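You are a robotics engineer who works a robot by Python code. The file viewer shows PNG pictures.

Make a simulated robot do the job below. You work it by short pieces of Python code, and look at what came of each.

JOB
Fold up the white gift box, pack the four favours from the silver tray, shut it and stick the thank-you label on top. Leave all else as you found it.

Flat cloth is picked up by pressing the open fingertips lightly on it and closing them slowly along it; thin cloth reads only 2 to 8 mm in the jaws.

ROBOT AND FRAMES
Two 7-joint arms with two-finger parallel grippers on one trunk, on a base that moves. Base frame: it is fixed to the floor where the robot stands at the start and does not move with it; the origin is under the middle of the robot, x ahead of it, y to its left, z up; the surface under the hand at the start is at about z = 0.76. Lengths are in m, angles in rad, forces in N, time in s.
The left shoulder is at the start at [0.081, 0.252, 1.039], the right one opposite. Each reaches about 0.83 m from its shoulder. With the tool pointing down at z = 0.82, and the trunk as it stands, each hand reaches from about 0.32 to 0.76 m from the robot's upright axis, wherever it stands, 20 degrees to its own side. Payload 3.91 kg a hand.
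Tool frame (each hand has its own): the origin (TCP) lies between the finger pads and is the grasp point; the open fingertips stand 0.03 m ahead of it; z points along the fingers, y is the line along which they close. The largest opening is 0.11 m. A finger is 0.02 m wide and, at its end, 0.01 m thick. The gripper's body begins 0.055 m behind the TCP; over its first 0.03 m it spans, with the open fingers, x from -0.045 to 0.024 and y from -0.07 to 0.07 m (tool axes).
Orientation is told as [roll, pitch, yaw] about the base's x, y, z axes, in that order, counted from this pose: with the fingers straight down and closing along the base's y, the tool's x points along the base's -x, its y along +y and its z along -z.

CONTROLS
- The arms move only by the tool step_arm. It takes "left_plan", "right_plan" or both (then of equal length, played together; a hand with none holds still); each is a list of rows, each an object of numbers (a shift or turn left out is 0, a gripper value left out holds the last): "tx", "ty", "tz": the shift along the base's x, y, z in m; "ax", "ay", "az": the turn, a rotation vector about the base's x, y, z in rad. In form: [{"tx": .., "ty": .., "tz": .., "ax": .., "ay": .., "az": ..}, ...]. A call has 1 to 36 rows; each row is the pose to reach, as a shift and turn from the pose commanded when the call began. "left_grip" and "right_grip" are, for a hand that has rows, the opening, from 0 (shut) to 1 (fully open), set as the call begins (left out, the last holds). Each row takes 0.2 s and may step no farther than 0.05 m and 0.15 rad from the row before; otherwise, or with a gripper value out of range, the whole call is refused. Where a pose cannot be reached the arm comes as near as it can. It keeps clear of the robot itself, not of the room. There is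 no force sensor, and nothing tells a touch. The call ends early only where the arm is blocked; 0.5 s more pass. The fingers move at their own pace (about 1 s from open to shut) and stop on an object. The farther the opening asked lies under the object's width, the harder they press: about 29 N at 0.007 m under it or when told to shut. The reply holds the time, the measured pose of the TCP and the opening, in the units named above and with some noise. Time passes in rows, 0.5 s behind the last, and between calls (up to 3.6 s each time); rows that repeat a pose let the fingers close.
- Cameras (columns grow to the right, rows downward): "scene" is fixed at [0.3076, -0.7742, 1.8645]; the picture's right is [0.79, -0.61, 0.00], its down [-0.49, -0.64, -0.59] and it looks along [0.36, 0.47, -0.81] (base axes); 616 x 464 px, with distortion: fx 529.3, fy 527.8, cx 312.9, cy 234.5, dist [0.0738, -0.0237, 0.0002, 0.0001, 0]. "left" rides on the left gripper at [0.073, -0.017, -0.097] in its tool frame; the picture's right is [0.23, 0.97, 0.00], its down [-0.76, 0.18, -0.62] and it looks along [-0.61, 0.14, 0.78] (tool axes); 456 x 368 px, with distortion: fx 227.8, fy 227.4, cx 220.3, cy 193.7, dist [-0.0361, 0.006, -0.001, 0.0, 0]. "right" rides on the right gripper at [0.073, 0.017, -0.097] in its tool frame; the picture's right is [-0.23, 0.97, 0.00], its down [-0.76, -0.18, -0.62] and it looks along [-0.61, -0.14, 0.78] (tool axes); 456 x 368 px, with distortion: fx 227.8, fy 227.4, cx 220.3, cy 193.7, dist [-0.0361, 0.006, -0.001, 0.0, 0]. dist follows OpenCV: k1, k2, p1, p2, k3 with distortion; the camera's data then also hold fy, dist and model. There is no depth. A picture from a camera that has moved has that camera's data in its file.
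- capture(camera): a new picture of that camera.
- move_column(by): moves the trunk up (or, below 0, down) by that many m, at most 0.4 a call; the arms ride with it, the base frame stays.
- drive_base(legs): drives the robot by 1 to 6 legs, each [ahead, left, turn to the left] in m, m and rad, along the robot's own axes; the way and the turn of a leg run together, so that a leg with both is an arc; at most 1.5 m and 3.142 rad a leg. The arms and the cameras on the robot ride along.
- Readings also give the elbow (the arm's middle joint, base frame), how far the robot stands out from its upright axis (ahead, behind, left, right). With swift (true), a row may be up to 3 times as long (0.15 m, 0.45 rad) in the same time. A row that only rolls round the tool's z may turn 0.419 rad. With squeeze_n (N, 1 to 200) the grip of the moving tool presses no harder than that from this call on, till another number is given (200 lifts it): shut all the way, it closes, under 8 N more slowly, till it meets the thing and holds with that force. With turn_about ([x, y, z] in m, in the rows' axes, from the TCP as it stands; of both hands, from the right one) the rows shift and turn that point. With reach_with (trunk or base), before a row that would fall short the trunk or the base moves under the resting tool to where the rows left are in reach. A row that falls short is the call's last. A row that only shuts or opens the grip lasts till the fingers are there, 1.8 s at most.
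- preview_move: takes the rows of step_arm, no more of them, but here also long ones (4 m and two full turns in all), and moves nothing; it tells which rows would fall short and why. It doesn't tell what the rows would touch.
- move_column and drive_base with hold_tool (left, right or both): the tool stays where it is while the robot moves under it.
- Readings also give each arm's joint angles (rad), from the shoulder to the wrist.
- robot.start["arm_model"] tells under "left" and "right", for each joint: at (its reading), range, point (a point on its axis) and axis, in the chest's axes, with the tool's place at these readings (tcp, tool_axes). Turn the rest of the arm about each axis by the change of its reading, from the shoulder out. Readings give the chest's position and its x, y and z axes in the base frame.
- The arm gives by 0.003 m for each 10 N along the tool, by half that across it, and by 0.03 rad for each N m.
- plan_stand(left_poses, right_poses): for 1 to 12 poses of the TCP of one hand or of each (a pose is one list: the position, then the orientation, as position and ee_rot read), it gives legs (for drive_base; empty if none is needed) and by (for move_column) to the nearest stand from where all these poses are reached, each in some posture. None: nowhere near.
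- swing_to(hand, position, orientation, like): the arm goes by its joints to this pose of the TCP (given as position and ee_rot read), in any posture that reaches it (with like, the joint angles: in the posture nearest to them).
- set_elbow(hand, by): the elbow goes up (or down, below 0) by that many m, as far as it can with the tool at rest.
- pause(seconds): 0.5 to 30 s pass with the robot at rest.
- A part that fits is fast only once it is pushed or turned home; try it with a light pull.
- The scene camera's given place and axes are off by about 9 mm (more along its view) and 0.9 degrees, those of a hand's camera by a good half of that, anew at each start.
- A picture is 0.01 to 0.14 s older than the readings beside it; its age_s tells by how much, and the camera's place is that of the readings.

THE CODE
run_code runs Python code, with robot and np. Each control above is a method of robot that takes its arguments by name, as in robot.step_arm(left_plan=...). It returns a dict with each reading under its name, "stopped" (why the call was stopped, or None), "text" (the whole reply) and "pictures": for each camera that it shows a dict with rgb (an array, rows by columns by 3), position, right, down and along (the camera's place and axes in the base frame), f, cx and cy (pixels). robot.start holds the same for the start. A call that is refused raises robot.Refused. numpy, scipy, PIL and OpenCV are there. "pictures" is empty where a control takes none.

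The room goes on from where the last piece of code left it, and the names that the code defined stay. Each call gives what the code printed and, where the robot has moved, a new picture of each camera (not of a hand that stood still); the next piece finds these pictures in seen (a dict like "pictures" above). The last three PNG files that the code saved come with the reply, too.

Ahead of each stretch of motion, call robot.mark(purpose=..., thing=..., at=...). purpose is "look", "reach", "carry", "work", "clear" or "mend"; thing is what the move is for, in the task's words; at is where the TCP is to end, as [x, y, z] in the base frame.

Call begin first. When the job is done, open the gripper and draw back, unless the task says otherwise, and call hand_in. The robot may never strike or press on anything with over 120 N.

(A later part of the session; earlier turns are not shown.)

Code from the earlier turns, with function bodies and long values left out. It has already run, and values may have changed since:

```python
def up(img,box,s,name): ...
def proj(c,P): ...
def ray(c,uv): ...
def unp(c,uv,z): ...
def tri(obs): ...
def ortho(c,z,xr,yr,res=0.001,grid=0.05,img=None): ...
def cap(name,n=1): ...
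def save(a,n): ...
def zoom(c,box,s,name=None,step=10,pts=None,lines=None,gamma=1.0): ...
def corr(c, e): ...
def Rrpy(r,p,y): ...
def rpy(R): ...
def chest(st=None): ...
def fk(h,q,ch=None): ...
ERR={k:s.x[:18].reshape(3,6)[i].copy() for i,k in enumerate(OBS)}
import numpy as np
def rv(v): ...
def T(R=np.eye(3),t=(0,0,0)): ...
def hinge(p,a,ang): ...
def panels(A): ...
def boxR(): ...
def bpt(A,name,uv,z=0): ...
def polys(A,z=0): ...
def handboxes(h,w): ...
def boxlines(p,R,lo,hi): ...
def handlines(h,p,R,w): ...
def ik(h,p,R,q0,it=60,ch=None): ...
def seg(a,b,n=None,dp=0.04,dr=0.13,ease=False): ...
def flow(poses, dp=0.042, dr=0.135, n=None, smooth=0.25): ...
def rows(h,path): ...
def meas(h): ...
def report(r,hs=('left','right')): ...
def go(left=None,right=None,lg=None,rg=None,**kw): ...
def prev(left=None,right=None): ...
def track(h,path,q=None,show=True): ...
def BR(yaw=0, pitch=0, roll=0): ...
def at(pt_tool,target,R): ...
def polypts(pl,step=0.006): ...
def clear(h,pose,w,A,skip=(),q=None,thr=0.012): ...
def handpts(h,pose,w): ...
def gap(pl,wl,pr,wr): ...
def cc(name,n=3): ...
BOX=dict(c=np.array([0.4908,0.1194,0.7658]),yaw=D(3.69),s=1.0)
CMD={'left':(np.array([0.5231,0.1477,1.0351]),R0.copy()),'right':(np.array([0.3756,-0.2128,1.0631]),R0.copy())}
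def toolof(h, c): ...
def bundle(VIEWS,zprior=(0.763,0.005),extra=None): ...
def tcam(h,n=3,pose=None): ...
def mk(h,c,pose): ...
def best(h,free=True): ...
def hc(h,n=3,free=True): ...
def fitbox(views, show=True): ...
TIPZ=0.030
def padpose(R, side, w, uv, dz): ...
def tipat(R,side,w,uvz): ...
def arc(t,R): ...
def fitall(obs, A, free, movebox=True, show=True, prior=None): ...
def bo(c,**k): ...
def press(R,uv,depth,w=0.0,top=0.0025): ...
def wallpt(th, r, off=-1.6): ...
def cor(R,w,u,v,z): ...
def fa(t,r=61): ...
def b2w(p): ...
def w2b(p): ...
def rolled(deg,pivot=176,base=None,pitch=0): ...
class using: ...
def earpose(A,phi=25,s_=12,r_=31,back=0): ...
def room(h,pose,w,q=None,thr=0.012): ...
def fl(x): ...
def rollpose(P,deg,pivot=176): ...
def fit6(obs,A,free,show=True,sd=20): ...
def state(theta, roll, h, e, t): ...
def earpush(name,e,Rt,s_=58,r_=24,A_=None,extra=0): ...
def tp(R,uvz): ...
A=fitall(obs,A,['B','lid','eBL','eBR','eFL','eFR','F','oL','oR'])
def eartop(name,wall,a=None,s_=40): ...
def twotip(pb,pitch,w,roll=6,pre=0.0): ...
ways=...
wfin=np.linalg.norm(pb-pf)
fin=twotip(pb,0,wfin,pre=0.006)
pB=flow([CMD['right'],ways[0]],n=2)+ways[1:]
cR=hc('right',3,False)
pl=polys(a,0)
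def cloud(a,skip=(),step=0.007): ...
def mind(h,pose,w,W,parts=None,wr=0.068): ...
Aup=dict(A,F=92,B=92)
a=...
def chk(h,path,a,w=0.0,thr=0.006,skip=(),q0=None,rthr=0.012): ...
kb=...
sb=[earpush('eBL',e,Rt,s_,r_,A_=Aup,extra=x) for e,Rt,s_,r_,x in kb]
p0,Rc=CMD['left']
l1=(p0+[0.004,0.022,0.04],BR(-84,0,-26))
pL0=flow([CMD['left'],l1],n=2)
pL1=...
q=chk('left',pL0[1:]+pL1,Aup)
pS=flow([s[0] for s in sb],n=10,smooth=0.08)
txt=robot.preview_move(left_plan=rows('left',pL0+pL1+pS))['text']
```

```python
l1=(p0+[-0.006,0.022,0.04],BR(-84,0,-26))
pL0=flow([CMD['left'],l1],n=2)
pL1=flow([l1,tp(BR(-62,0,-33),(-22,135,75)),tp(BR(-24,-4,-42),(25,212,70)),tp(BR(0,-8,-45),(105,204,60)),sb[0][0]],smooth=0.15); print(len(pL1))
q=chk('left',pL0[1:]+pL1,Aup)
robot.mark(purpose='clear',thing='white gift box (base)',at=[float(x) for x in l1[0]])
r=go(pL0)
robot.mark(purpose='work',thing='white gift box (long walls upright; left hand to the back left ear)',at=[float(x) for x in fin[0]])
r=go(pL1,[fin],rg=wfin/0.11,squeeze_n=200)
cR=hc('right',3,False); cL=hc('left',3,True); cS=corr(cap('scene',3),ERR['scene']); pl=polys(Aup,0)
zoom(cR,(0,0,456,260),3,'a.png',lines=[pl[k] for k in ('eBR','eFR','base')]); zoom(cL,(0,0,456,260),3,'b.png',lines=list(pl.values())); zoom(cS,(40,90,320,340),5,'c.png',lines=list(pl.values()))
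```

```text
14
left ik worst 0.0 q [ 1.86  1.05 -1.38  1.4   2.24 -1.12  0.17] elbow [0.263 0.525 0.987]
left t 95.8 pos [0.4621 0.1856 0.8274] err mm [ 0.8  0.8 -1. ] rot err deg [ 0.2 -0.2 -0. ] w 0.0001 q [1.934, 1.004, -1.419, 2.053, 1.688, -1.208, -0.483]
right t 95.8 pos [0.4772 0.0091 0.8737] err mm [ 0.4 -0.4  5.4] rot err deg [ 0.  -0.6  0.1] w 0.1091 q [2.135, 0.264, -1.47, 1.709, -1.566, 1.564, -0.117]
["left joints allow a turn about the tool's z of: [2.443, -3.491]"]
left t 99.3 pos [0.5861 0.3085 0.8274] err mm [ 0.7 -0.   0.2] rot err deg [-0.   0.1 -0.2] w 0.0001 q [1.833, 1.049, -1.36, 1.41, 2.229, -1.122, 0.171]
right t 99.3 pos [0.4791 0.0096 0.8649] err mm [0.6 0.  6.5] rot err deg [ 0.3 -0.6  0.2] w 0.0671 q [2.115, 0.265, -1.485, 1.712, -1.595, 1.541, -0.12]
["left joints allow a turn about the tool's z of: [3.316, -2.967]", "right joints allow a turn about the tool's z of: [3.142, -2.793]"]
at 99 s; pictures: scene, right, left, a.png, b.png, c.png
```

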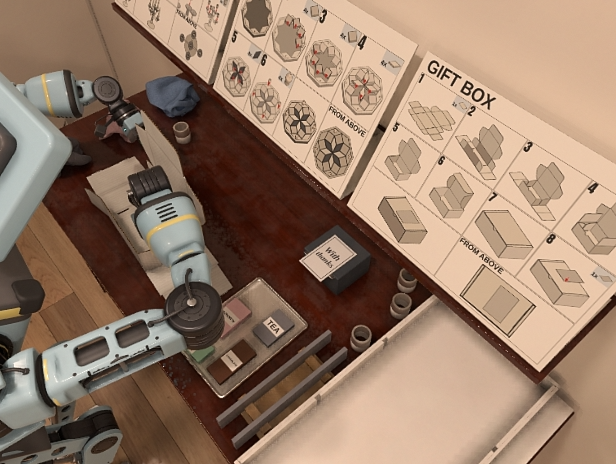

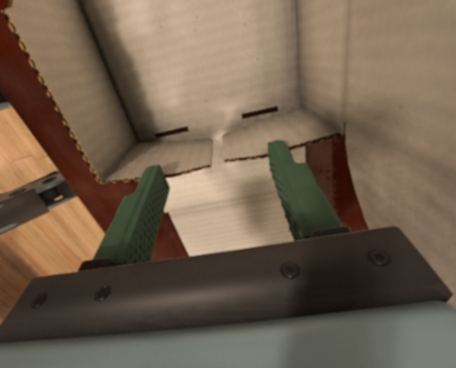

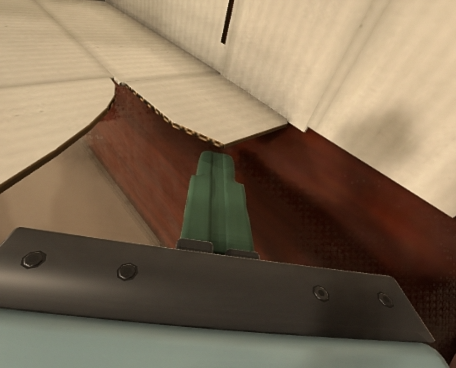

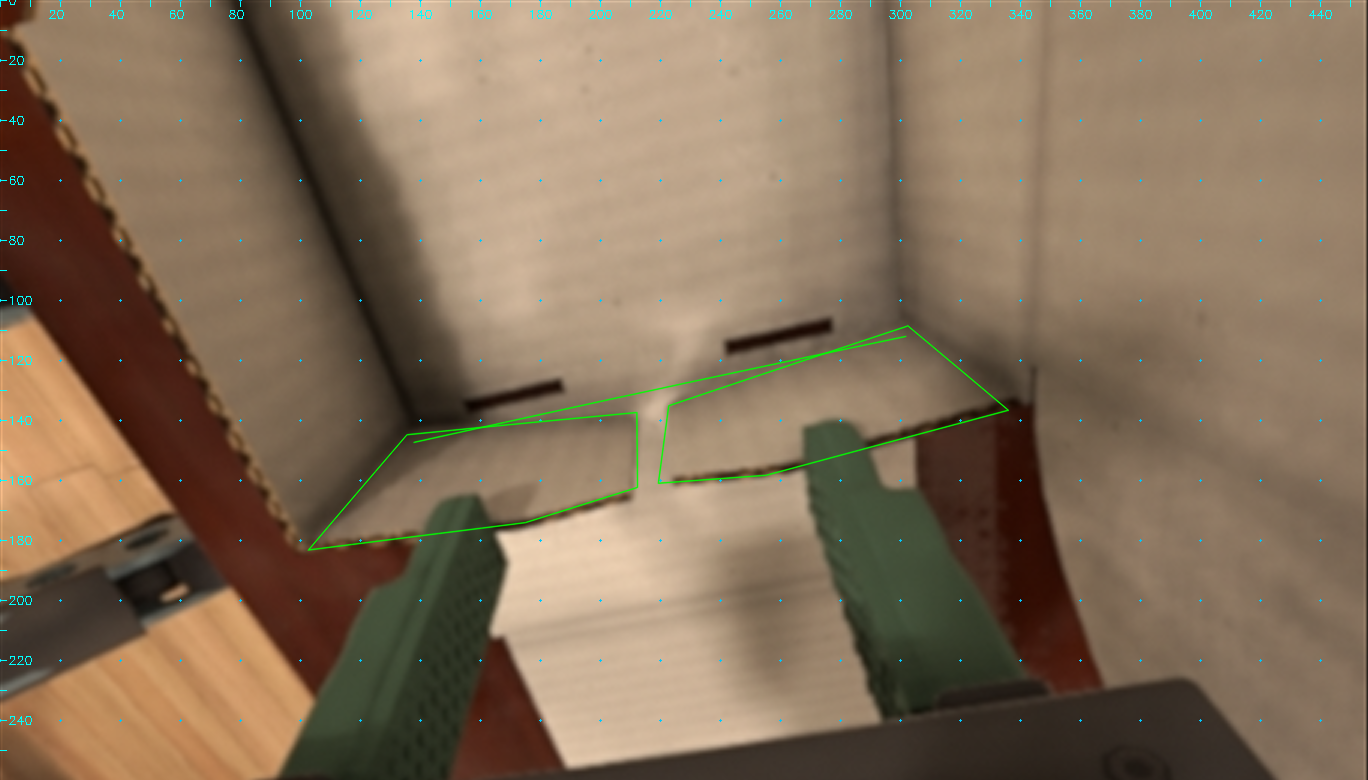

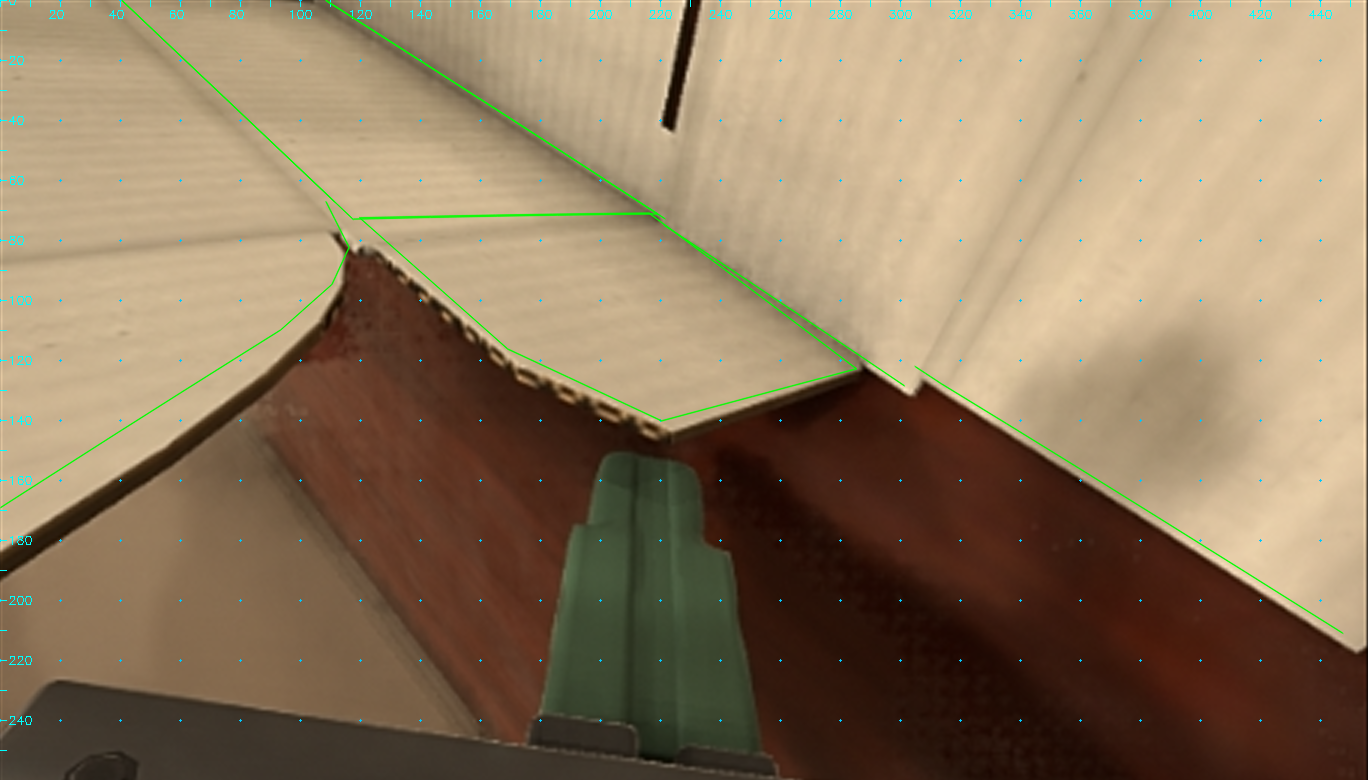

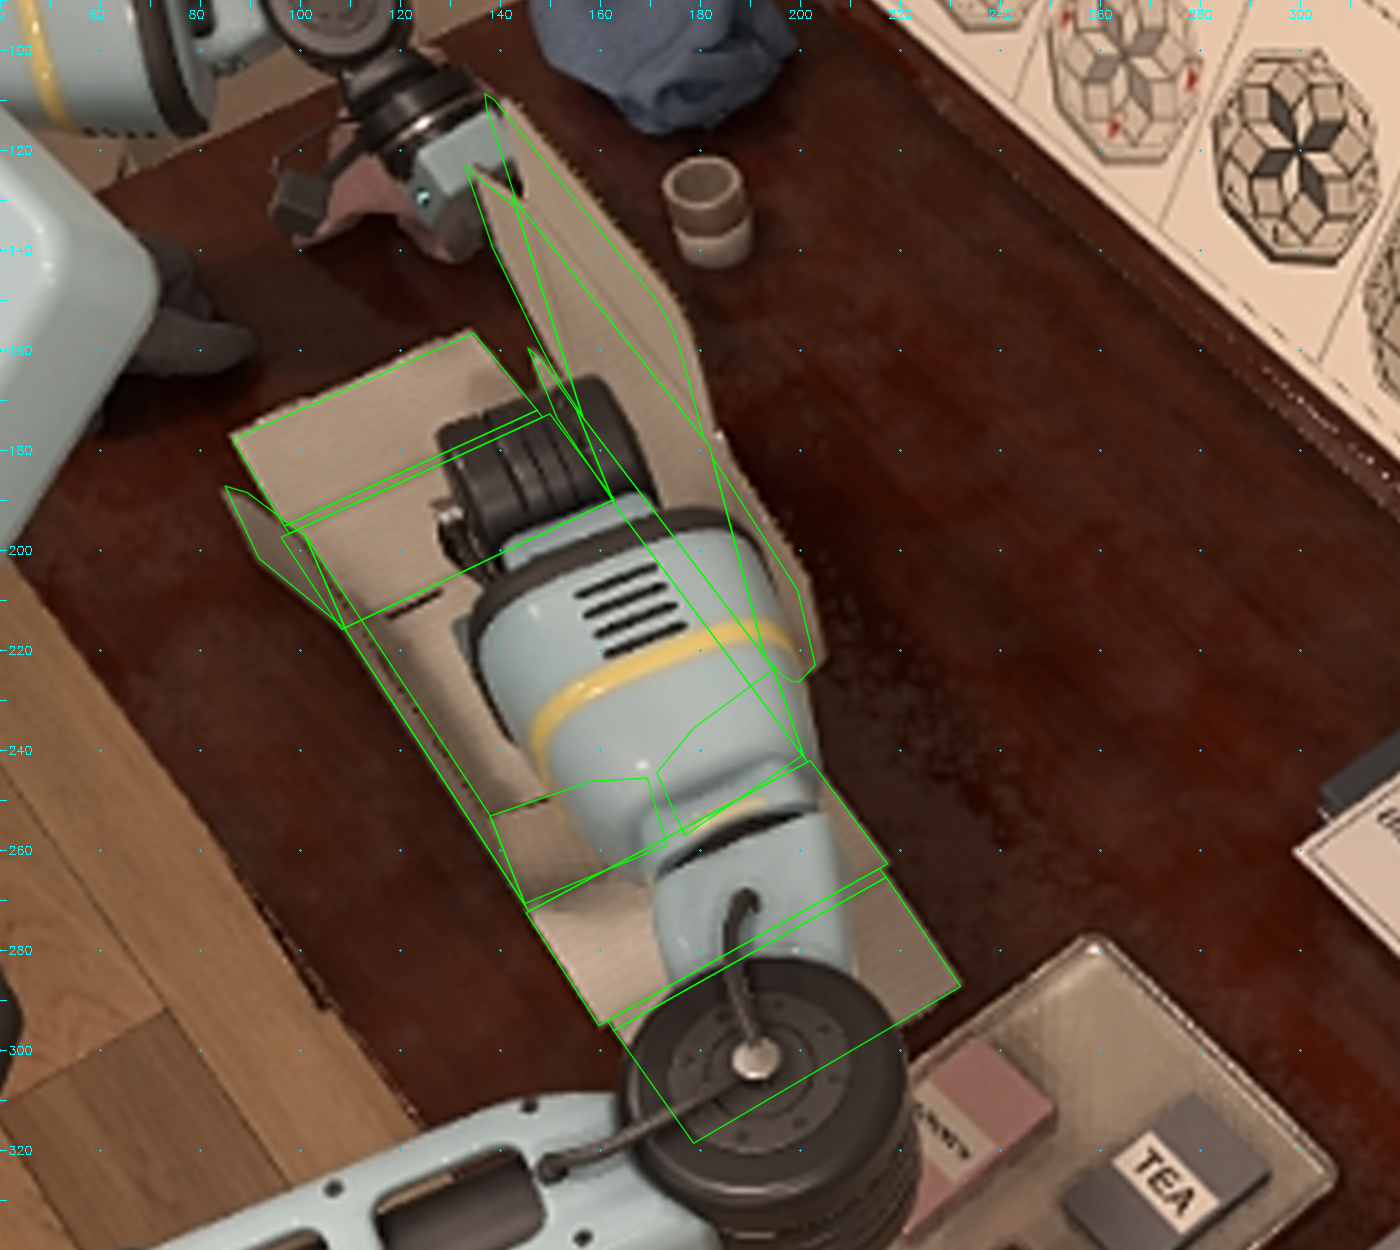

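```python
import inspect
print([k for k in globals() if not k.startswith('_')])
print(CMD)
print(A,Aup)
print(BOX)
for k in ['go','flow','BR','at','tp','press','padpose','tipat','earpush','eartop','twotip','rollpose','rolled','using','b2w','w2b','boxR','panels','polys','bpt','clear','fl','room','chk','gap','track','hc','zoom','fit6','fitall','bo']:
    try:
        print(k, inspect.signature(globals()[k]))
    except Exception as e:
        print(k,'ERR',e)
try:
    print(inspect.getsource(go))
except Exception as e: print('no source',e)
```

```text
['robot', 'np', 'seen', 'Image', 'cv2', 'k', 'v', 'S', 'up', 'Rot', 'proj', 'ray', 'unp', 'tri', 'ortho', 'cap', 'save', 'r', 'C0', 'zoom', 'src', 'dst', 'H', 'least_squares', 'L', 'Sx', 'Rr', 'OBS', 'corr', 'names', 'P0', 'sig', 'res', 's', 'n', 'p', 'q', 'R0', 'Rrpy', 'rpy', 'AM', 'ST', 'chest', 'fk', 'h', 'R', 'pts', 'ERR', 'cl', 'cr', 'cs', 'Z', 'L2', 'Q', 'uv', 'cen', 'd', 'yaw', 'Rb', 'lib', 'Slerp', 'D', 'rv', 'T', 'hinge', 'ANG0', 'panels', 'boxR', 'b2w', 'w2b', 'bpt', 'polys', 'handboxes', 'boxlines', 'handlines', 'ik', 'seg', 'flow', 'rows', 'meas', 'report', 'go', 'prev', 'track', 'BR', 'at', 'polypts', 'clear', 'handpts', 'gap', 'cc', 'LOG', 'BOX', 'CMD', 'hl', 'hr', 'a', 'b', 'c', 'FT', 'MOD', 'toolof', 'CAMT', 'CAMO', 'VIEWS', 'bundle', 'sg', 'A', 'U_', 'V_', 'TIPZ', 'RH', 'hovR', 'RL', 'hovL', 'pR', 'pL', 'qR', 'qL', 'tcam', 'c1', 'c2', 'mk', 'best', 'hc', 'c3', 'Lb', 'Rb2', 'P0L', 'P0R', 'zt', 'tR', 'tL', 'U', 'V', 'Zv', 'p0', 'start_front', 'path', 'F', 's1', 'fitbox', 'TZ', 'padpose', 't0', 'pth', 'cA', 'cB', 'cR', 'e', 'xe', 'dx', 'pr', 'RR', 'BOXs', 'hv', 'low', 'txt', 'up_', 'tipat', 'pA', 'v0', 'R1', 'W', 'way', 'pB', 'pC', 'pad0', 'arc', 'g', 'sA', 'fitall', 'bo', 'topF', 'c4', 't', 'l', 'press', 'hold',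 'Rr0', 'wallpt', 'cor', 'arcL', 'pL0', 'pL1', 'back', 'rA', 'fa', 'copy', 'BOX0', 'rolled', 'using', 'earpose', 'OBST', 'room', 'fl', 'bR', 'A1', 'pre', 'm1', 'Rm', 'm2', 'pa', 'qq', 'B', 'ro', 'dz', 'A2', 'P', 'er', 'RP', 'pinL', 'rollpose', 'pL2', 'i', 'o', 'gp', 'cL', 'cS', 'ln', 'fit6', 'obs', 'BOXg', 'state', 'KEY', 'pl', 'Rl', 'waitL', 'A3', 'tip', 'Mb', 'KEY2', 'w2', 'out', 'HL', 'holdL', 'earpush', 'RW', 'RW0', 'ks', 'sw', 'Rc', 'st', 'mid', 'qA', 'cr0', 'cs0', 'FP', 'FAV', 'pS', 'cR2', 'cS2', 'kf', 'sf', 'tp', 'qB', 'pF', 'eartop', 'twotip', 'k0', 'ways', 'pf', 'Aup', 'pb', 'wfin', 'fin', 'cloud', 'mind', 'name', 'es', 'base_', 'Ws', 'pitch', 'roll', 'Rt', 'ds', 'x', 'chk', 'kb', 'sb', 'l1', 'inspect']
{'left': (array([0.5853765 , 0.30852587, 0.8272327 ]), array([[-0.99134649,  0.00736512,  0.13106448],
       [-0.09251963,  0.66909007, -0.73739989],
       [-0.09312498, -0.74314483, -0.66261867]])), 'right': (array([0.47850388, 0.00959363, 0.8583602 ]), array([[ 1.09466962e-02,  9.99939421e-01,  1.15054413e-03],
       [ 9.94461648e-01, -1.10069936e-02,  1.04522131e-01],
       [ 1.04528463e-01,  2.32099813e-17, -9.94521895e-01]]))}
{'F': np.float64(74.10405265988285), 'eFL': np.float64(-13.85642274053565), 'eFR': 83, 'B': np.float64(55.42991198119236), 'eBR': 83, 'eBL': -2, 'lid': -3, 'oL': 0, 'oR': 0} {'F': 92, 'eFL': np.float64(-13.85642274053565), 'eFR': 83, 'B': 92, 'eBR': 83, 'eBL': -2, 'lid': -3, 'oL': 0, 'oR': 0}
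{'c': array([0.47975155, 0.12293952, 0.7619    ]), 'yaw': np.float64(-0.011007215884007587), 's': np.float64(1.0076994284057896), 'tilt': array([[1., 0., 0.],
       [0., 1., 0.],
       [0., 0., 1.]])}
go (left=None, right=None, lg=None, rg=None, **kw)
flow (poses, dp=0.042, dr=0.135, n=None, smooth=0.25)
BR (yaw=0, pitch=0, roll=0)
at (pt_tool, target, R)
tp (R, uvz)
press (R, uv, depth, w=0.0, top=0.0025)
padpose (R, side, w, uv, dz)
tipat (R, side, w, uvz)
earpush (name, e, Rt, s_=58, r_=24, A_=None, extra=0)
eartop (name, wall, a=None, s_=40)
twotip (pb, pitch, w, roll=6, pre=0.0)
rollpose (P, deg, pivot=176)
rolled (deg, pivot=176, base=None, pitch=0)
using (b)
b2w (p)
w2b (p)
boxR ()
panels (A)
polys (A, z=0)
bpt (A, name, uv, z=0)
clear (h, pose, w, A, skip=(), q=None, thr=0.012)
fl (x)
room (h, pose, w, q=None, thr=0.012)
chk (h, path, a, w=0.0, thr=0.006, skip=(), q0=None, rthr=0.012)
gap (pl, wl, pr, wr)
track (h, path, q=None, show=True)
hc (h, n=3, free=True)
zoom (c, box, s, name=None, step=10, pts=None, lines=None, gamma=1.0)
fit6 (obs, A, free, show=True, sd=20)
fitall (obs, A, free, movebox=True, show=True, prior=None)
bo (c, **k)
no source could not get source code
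at 99 s; pictures: none, as the robot has not moved
```

```python
cs=corr(cap('scene',3),ERR['scene'])
cl=hc('left',3); cr=hc('right',3)
zoom(cs,(100,130,400,420),3,'s.png',lines=boxlines(Aup) if True else None)
save(cl['rgb'],'l.png') if False else None
zoom(cl,(0,0,456,368),2,'l.png')
zoom(cr,(0,0,456,368),2,'r.png')
print(kb)
for s_ in sb: print(w2b(s_[0][0]).round(1), s_[1].get('eBL'))
for p_,R_ in pS: print(w2b(p_+R_[:,2]*TIPZ).round(1))
```

```text
Traceback (most recent call last):
  File "code65", line 3, in <module>
    zoom(cs,(100,130,400,420),3,'s.png',lines=boxlines(Aup) if True else None)
                                              ~~~~~~~~^^^^^
TypeError: boxlines() missing 3 required positional arguments: 'R', 'lo', and 'hi'
at 99 s; pictures: none, as the robot has not moved
```

```python
pp=polys(Aup)
print(type(pp), list(pp.keys()) if isinstance(pp,dict) else len(pp))
def LN(A_):
    pp=polys(A_)
    return [np.vstack([v_,v_[:1]]) for v_ in pp.values()]
zoom(cs,(100,130,400,420),3,'s.png',lines=LN(Aup))
zoom(cl,(0,0,456,368),2,'l.png',lines=LN(Aup))
zoom(cr,(0,0,456,368),2,'r.png',lines=LN(Aup))
print(kb)
for s_ in sb: print(w2b(s_[0][0]).round(1), s_[1].get('eBL'))
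for p_,R_ in pS: print(w2b(p_+R_[:,2]*TIPZ).round(1))
```

```text
<class 'dict'> ['base', 'F', 'B', 'lid', 'tuck', 'eBL', 'eFL', 'dL', 'oL', 'rL', 'iL', 'eBR', 'eFR', 'dR', 'oR', 'rR', 'iR']
[(-2, array([[-0.99134649,  0.00736512,  0.13106448],
       [-0.09251963,  0.66909007, -0.73739989],
       [-0.09312498, -0.74314483, -0.66261867]]), 60, 44, 0.02), (20, array([[-0.97215243,  0.0076461 ,  0.23422466],
       [-0.16333347,  0.69461629, -0.70059288],
       [-0.16805307, -0.7193398 , -0.67402405]]), 58, 42, 0), (50, array([[-0.94215471,  0.00817979,  0.33507848],
       [-0.21849909,  0.74309981, -0.63250362],
       [-0.2541705 , -0.66913061, -0.69832771]]), 58, 40, 0), (80, array([[-0.9161216 ,  0.00890484,  0.40080159],
       [-0.22900393,  0.80896799, -0.54141297],
       [-0.32905686, -0.58778525, -0.7390738 ]]), 58, 40, 0), (110, array([[-0.90115217,  0.00953234,  0.43339808],
       [-0.20927928,  0.86597294, -0.45419495],
       [-0.37964055, -0.5       , -0.77837848]]), 58, 40, 0), (135, array([[-0.88507797,  0.00997572,  0.46533587],
       [-0.18867664,  0.90625288, -0.37829464],
       [-0.42548573, -0.42261826, -0.80022228]]), 58, 40, 0), (159, array([[-0.87656574,  0.01020551,  0.48117394],
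       [-0.17197494,  0.92712769, -0.33295476],
       [-0.44950765, -0.37460659, -0.81093327]]), 60, 40, 0)]
[102.8 185.3  64.8] -2
[ 58.7 183.9  61.7] 20
[ 28.5 170.6  59.5] 50
[  7.5 142.3  60.1] 80
[  3.8 107.   61.1] 110
[11.5 82.7 62.1] 135
[28.2 62.3 63. ] 159
[ 94.  163.3  44. ]
[ 70.5 163.   42. ]
[ 52.2 157.4  40.1]
[ 36.4 148.5  38.6]
[ 24.4 132.7  38.2]
[ 18.5 113.   38. ]
[18.  91.5 38. ]
[25.3 73.1 38.2]
[37.  58.8 38.7]
[42.7 52.5 38.9]
at 99 s; pictures: s.png, l.png, r.png
```

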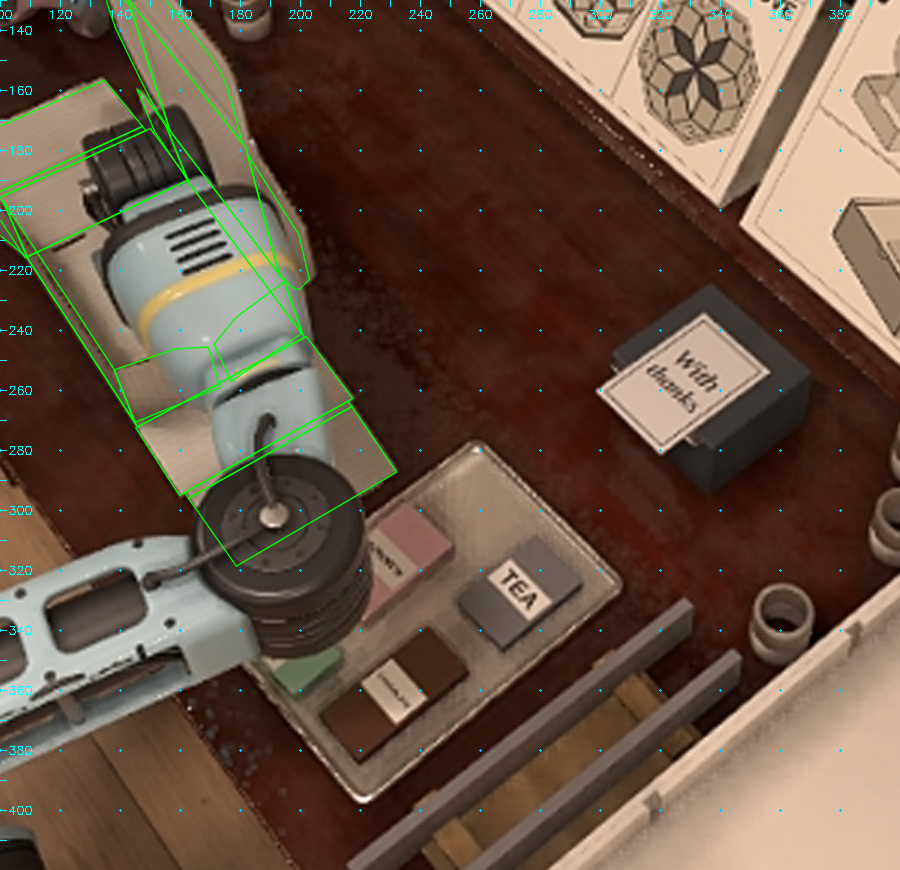

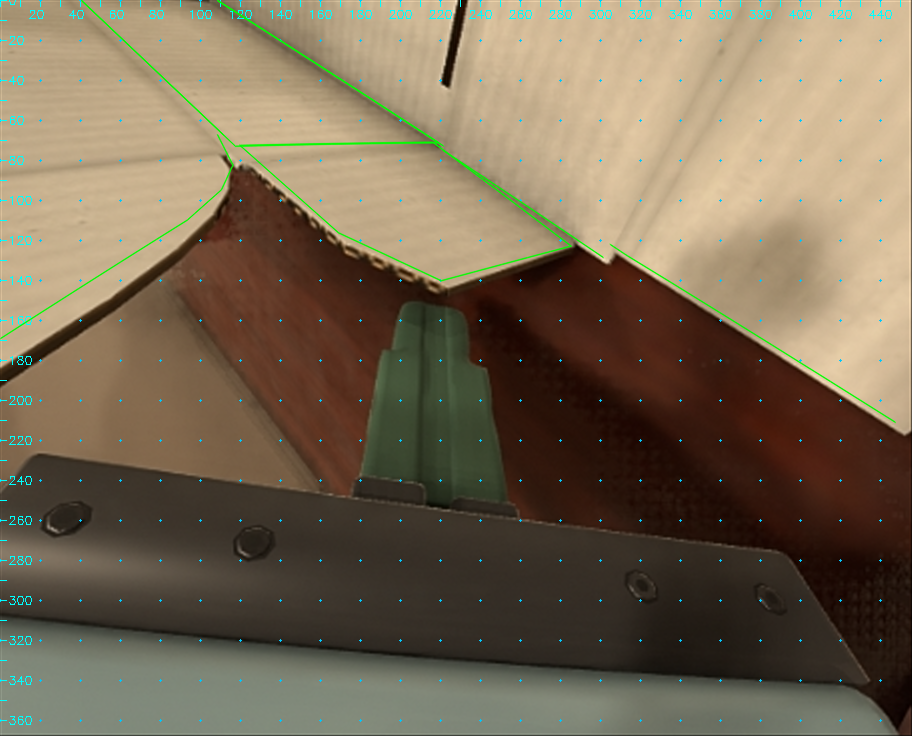

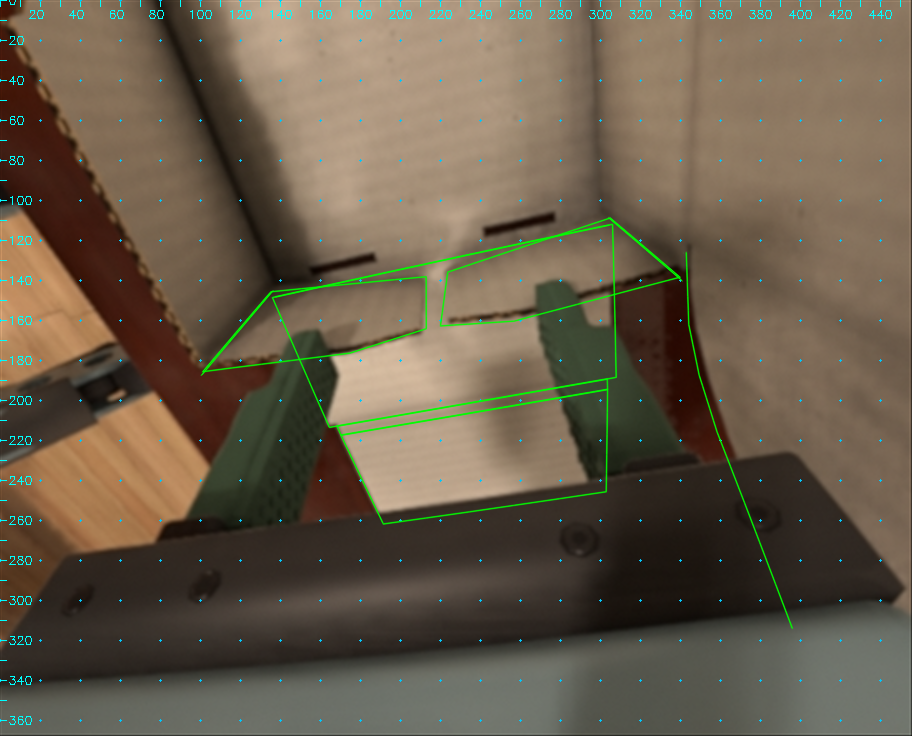

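```python
robot.mark(purpose="work",thing="back left ear of the gift box",at=pS[-1][0].tolist())
r=go(left=pS)
cl=hc('left',3); cr=hc('right',3); cs=corr(cap('scene',3),ERR['scene'])
At=dict(Aup); At['eBL']=159
zoom(cl,(0,0,456,368),2,'l.png',lines=LN(At))
zoom(cr,(0,0,456,368),2,'r.png',lines=LN(At))
zoom(cs,(0,60,300,350),3,'s.png',lines=LN(At))
```

```text
left t 102.4 pos [0.5085 0.1862 0.8253] err mm [-0.4  0.8 -0.1] rot err deg [ 0.2 -0.1  0. ] w 0.0001 q [1.958, 1.028, -1.541, 2.21, 1.014, -1.011, 1.395]
right t 102.4 pos [0.4791 0.0096 0.8649] err mm [0.6 0.  6.5] rot err deg [ 0.3 -0.5  0.2] w 0.0672 q [2.121, 0.265, -1.482, 1.712, -1.592, 1.546, -0.119]
["left joints allow a turn about the tool's z of: [4.887, -1.745]"]
at 102 s; pictures: scene, left, l.png, r.png, s.png
```

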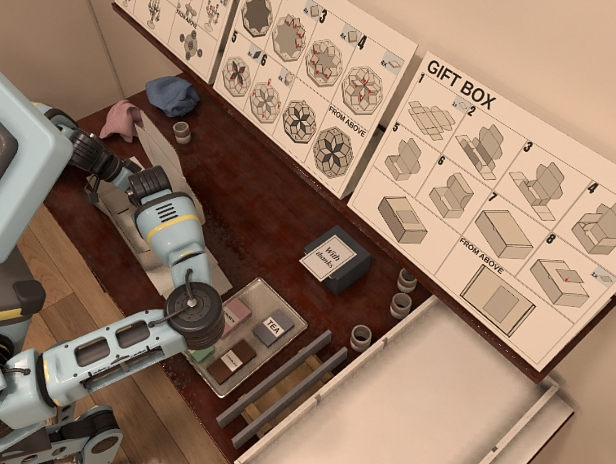

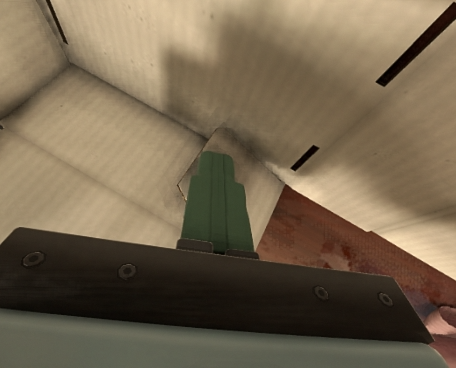

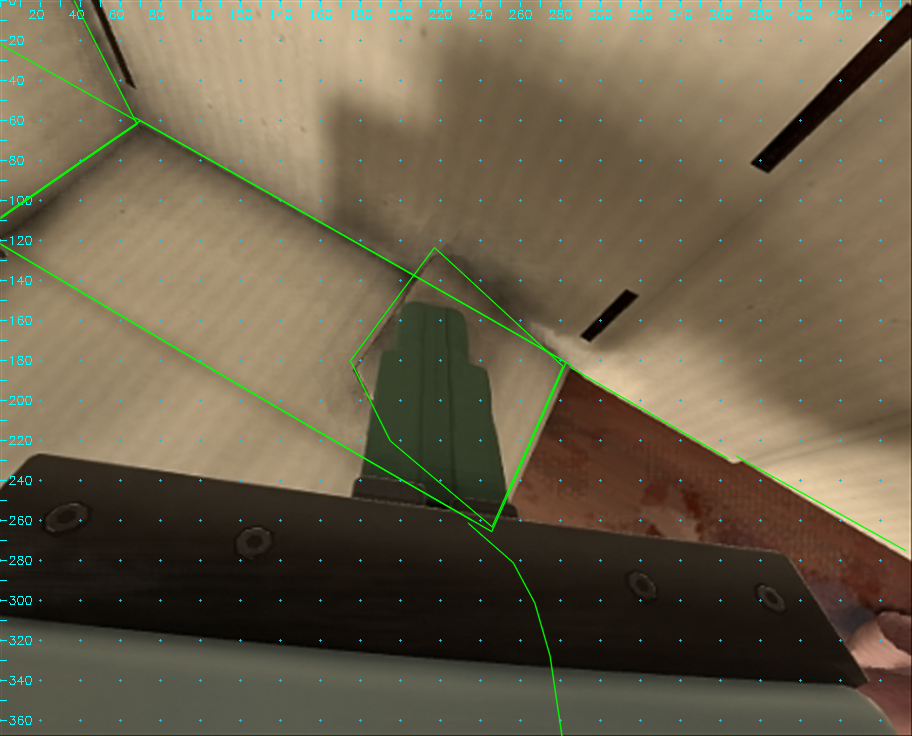

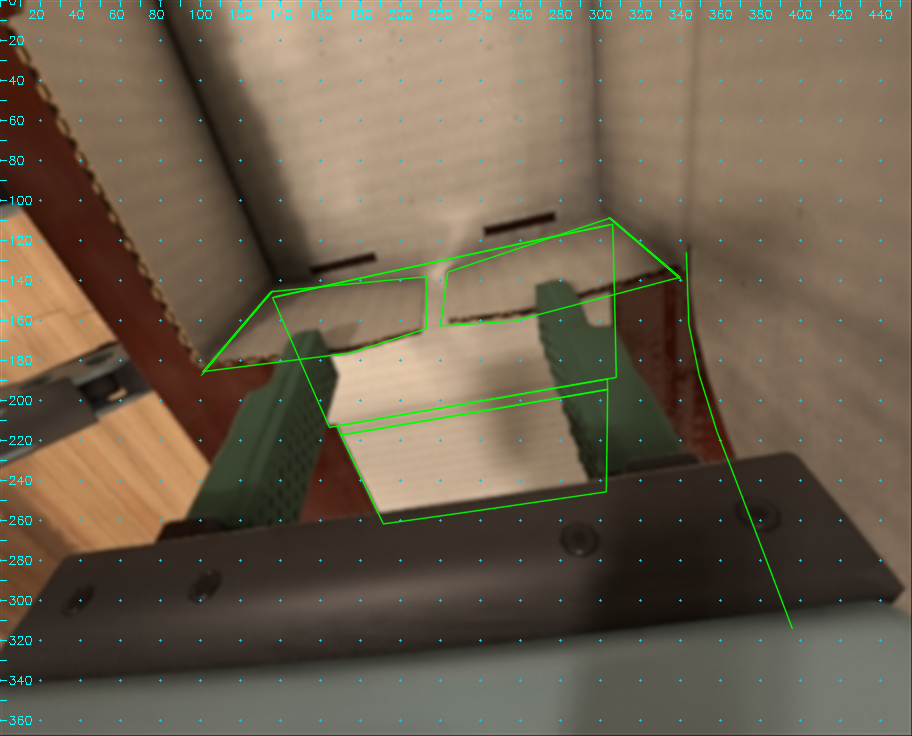

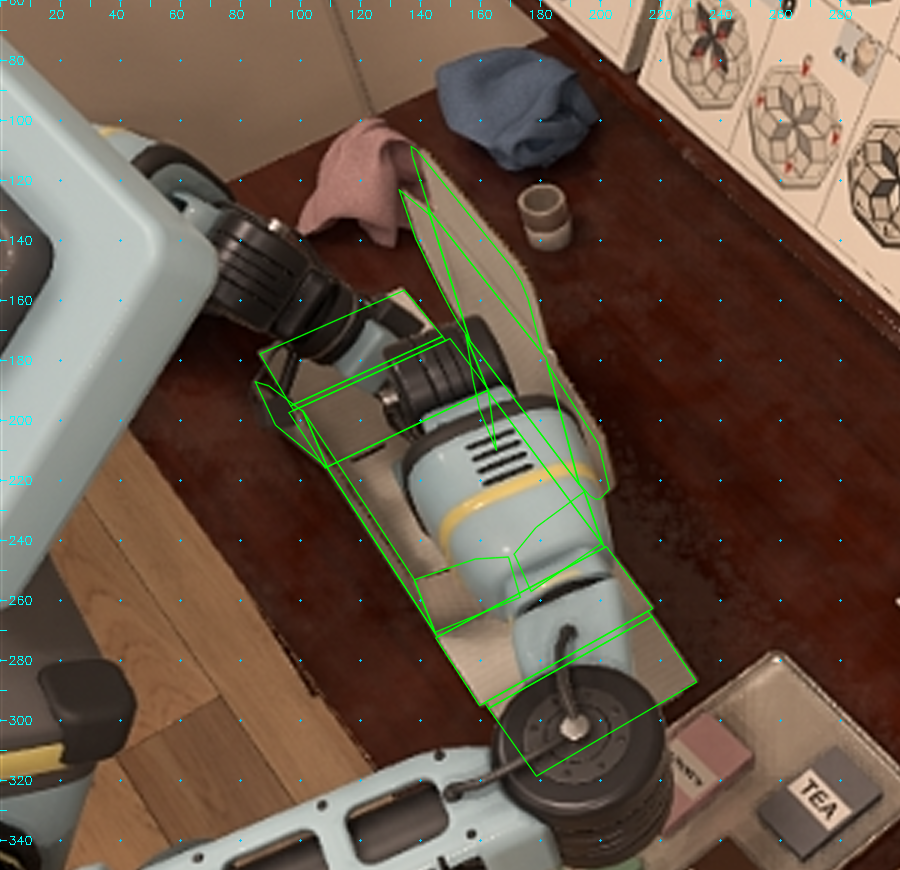

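```python
Aup['eBL']=83; A['eBL']=83
kfl=[(-14,BR(0,-5,-30),58,42,0.022),(15,BR(0,-5,-30),58,42,0),(45,BR(0,-4,-30),58,40,0),(80,BR(0,-3,-30),58,40,0),(110,BR(0,-2,-28),58,40,0),(135,BR(0,-1,-26),58,40,0),(159,BR(0,0,-25),60,40,0)]
sfl=[earpush('eFL',e,R_,s_,r_,A_=Aup,extra=x) for e,R_,s_,r_,x in kfl]
for (P_,a_) in sfl:
    print(a_['eFL'], w2b(P_[0]+P_[1][:,2]*TIPZ).round(1), P_[0].round(3), fl(clear('left',P_,0,a_,thr=0.008)), fl(room('left',P_,0)), gap(P_,0,CMD['right'],wfin))
way=[sb[6][0],sb[5][0],sb[4][0],sb[3][0],tp(BR(0,0,-34),(-5,160,45)),tp(BR(0,-3,-32),(-60,198,50)),tp(BR(0,-5,-30),(-112,190,50)),sfl[0][0]]
pW=flow(way,n=12,smooth=0.12)
for P_ in pW: print(w2b(P_[0]+P_[1][:,2]*TIPZ).round(1))
chk('left',pW[3:],Aup,0.0)
pF2=flow([s_[0] for s_ in sfl],n=11,smooth=0.08)
q=track('left',pW+pF2)
print(robot.preview_move(left_plan=rows('left',pW+pF2))['text'])
```

```text
-14 [-121.4  152.6   43.6] [0.357 0.293 0.832] [] [] 180.1
15 [-70.7 163.5  41.8] [0.408 0.303 0.83 ] [('eFL', 'f+', 2.2), ('eFL', 'f-', 0.3), ('eFL', 'g-', 6.9)] [] 174.3
45 [-42.6 154.5  38.9] [0.437 0.294 0.827] [('eFL', 'f+', 6.5), ('eFL', 'f-', 1.3), ('eFL', 'g-', 7.7)] [] 163.4
80 [-19.3 124.6  38. ] [0.46  0.264 0.826] [('eFL', 'f-', 1.4), ('eFL', 'g-', 7.7)] [] 134.6
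110 [-16.1  95.9  37.9] [0.464 0.234 0.827] [('eFL', 'f-', 1.2), ('eFL', 'g-', 4.3)] [] 104.9
135 [-24.1  73.   38.2] [0.456 0.21  0.827] [('eFL', 'f+', 6.6), ('eFL', 'f-', 0.5), ('eFL', 'g-', 2.1)] [] 81.1
159 [-41.3  53.   38.8] [0.439 0.189 0.828] [('eFL', 'f+', 3.5), ('eFL', 'f-', 0.5), ('eFL', 'g+', 6.8), ('eFL', 'g-', 1.9)] [] 60.9
[30.3 66.5 38.4]
[18.1 92.8 38. ]
[ 18.9 122.7  38.1]
[ 13.4 134.7  39.5]
[  6.5 144.1  41.3]
[ -0.5 153.7  43.4]
[-15.5 167.2  45.9]
[-44.7 187.4  48.6]
[-76.6 195.4  50. ]
[-109.3  188.1   49.6]
[-118.5  164.2   45.6]
[-121.4  152.6   43.6]
left ik worst 0.0001 q [ 1.96  1.58 -1.54  2.37  1.8  -1.04  0.7 ] elbow [0.107 0.585 1.033]
left ik worst 0.0001 q [ 2.04  1.05 -1.55  2.14  1.7  -1.15  1.02] elbow [0.269 0.527 1.016]
every row is in reach
at 102 s; pictures: scene
```

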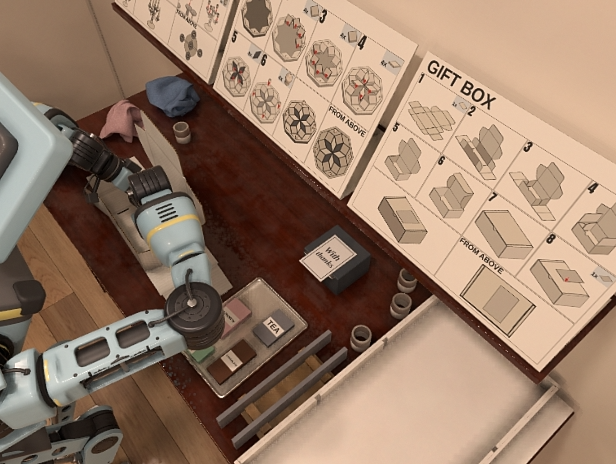

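```python
robot.mark(purpose="reach",thing="front left ear of the gift box",at=pW[-1][0].tolist())
r=go(left=pW)
cl=hc('left',3); cr=hc('right',3); cs=corr(cap('scene',3),ERR['scene'])
zoom(cl,(0,0,456,368),2,'l.png',lines=LN(Aup))
zoom(cs,(40,100,260,320),4,'s.png',lines=LN(Aup))
```

```text
left t 105.3 pos [0.3551 0.294  0.8312] err mm [-1.6  1.  -0.5] rot err deg [0.1 0.  0.3] w 0.0001 q [1.855, 1.58, -1.449, 2.368, 1.791, -1.025, 0.695]
right t 105.3 pos [0.4792 0.0095 0.8649] err mm [ 0.7 -0.1  6.5] rot err deg [ 0.3 -0.5  0.2] w 0.0671 q [2.112, 0.265, -1.487, 1.71, -1.597, 1.541, -0.12]
["left joints allow a turn about the tool's z of: [3.665, -2.269]"]
at 105 s; pictures: scene, left, l.png, s.png
```

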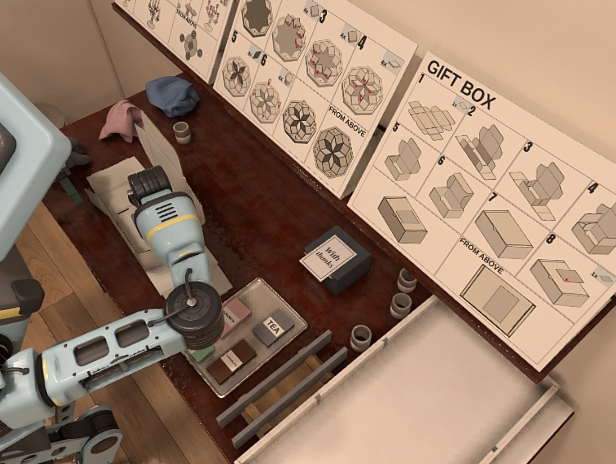

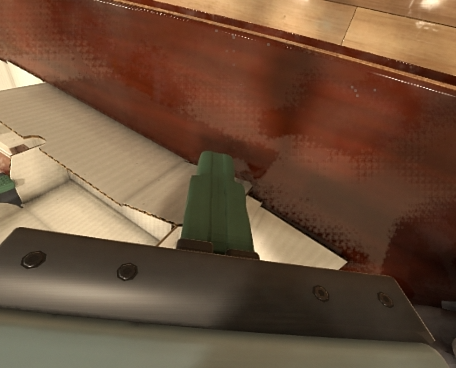

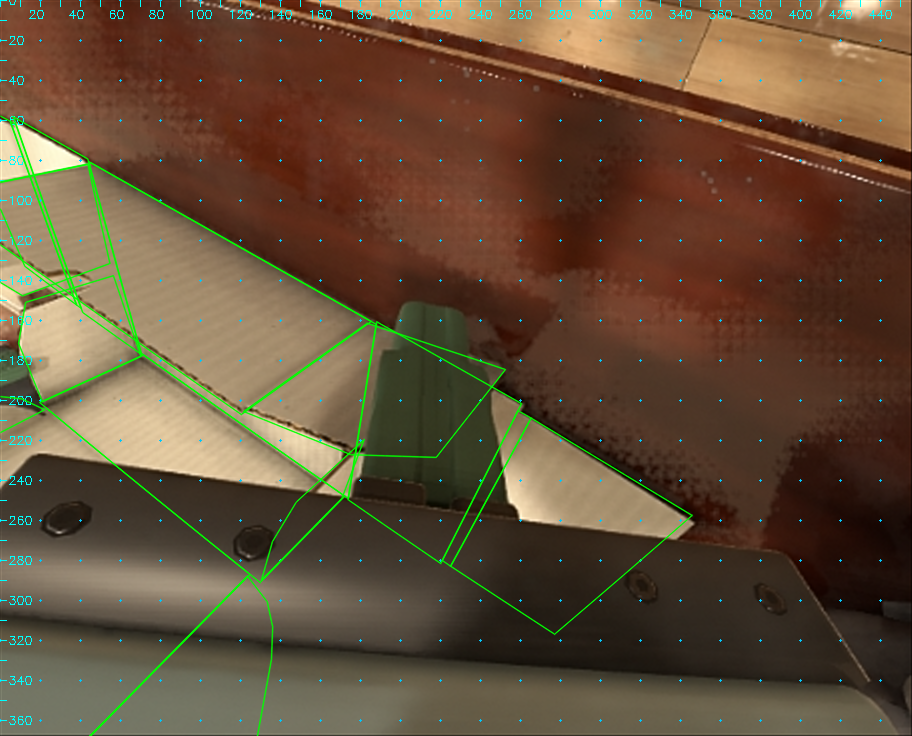

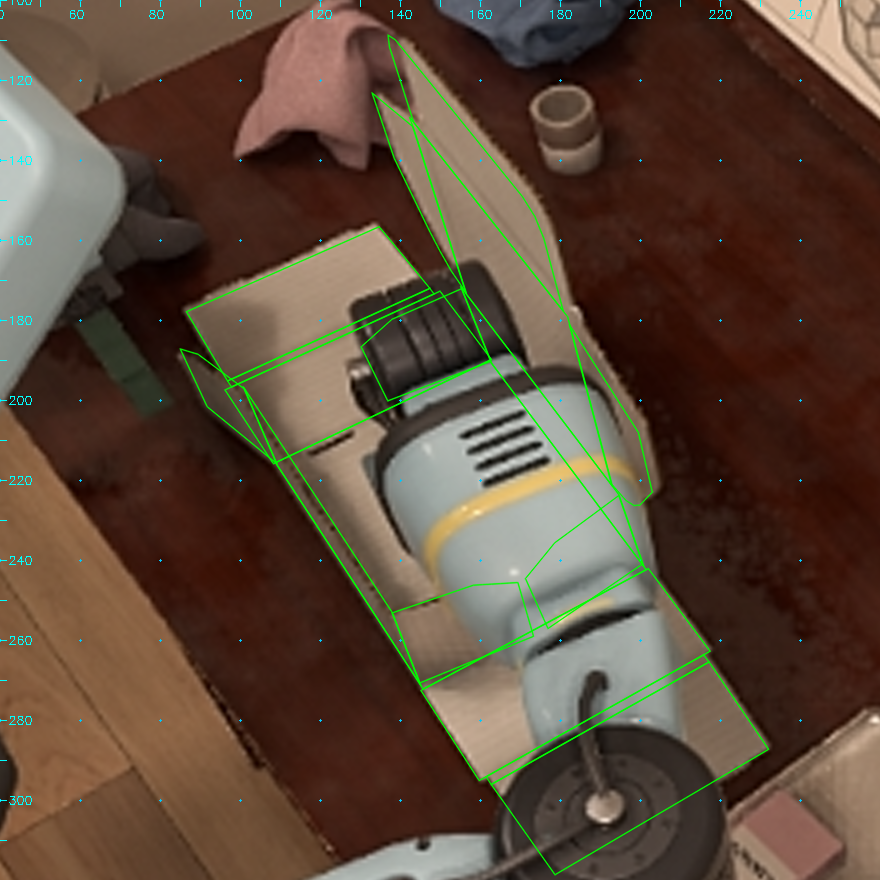

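```python
for e,P_ in zip(range(len(pF2)),pF2):
    c_=fl(clear('left',P_,0,Aup,skip=('eFL',),thr=0.008))
    if c_: print(e,c_)
robot.mark(purpose="work",thing="front left ear of the gift box",at=pF2[-1][0].tolist())
r=go(left=pF2)
cl=hc('left',3); cr=hc('right',3); cs=corr(cap('scene',3),ERR['scene'])
At=dict(Aup); At['eFL']=159
zoom(cl,(0,0,456,368),2,'l.png',lines=LN(At))
zoom(cr,(0,0,456,368),2,'r.png',lines=LN(At))
zoom(cs,(40,100,260,320),4,'s.png',lines=LN(At))
```

```text
left t 107.8 pos [0.437  0.1896 0.8274] err mm [-1.8  0.1 -0.8] rot err deg [-0.  -0.3  0.2] w 0.0001 q [2.025, 1.059, -1.534, 2.143, 1.689, -1.155, 1.026]
right t 107.8 pos [0.4792 0.0095 0.8647] err mm [ 0.7 -0.1  6.3] rot err deg [ 0.2 -0.4  0.1] w 0.0672 q [2.122, 0.265, -1.48, 1.714, -1.588, 1.55, -0.117]
["left joints allow a turn about the tool's z of: [4.014, -1.92]"]
at 108 s; pictures: scene, left, l.png, r.png, s.png
```

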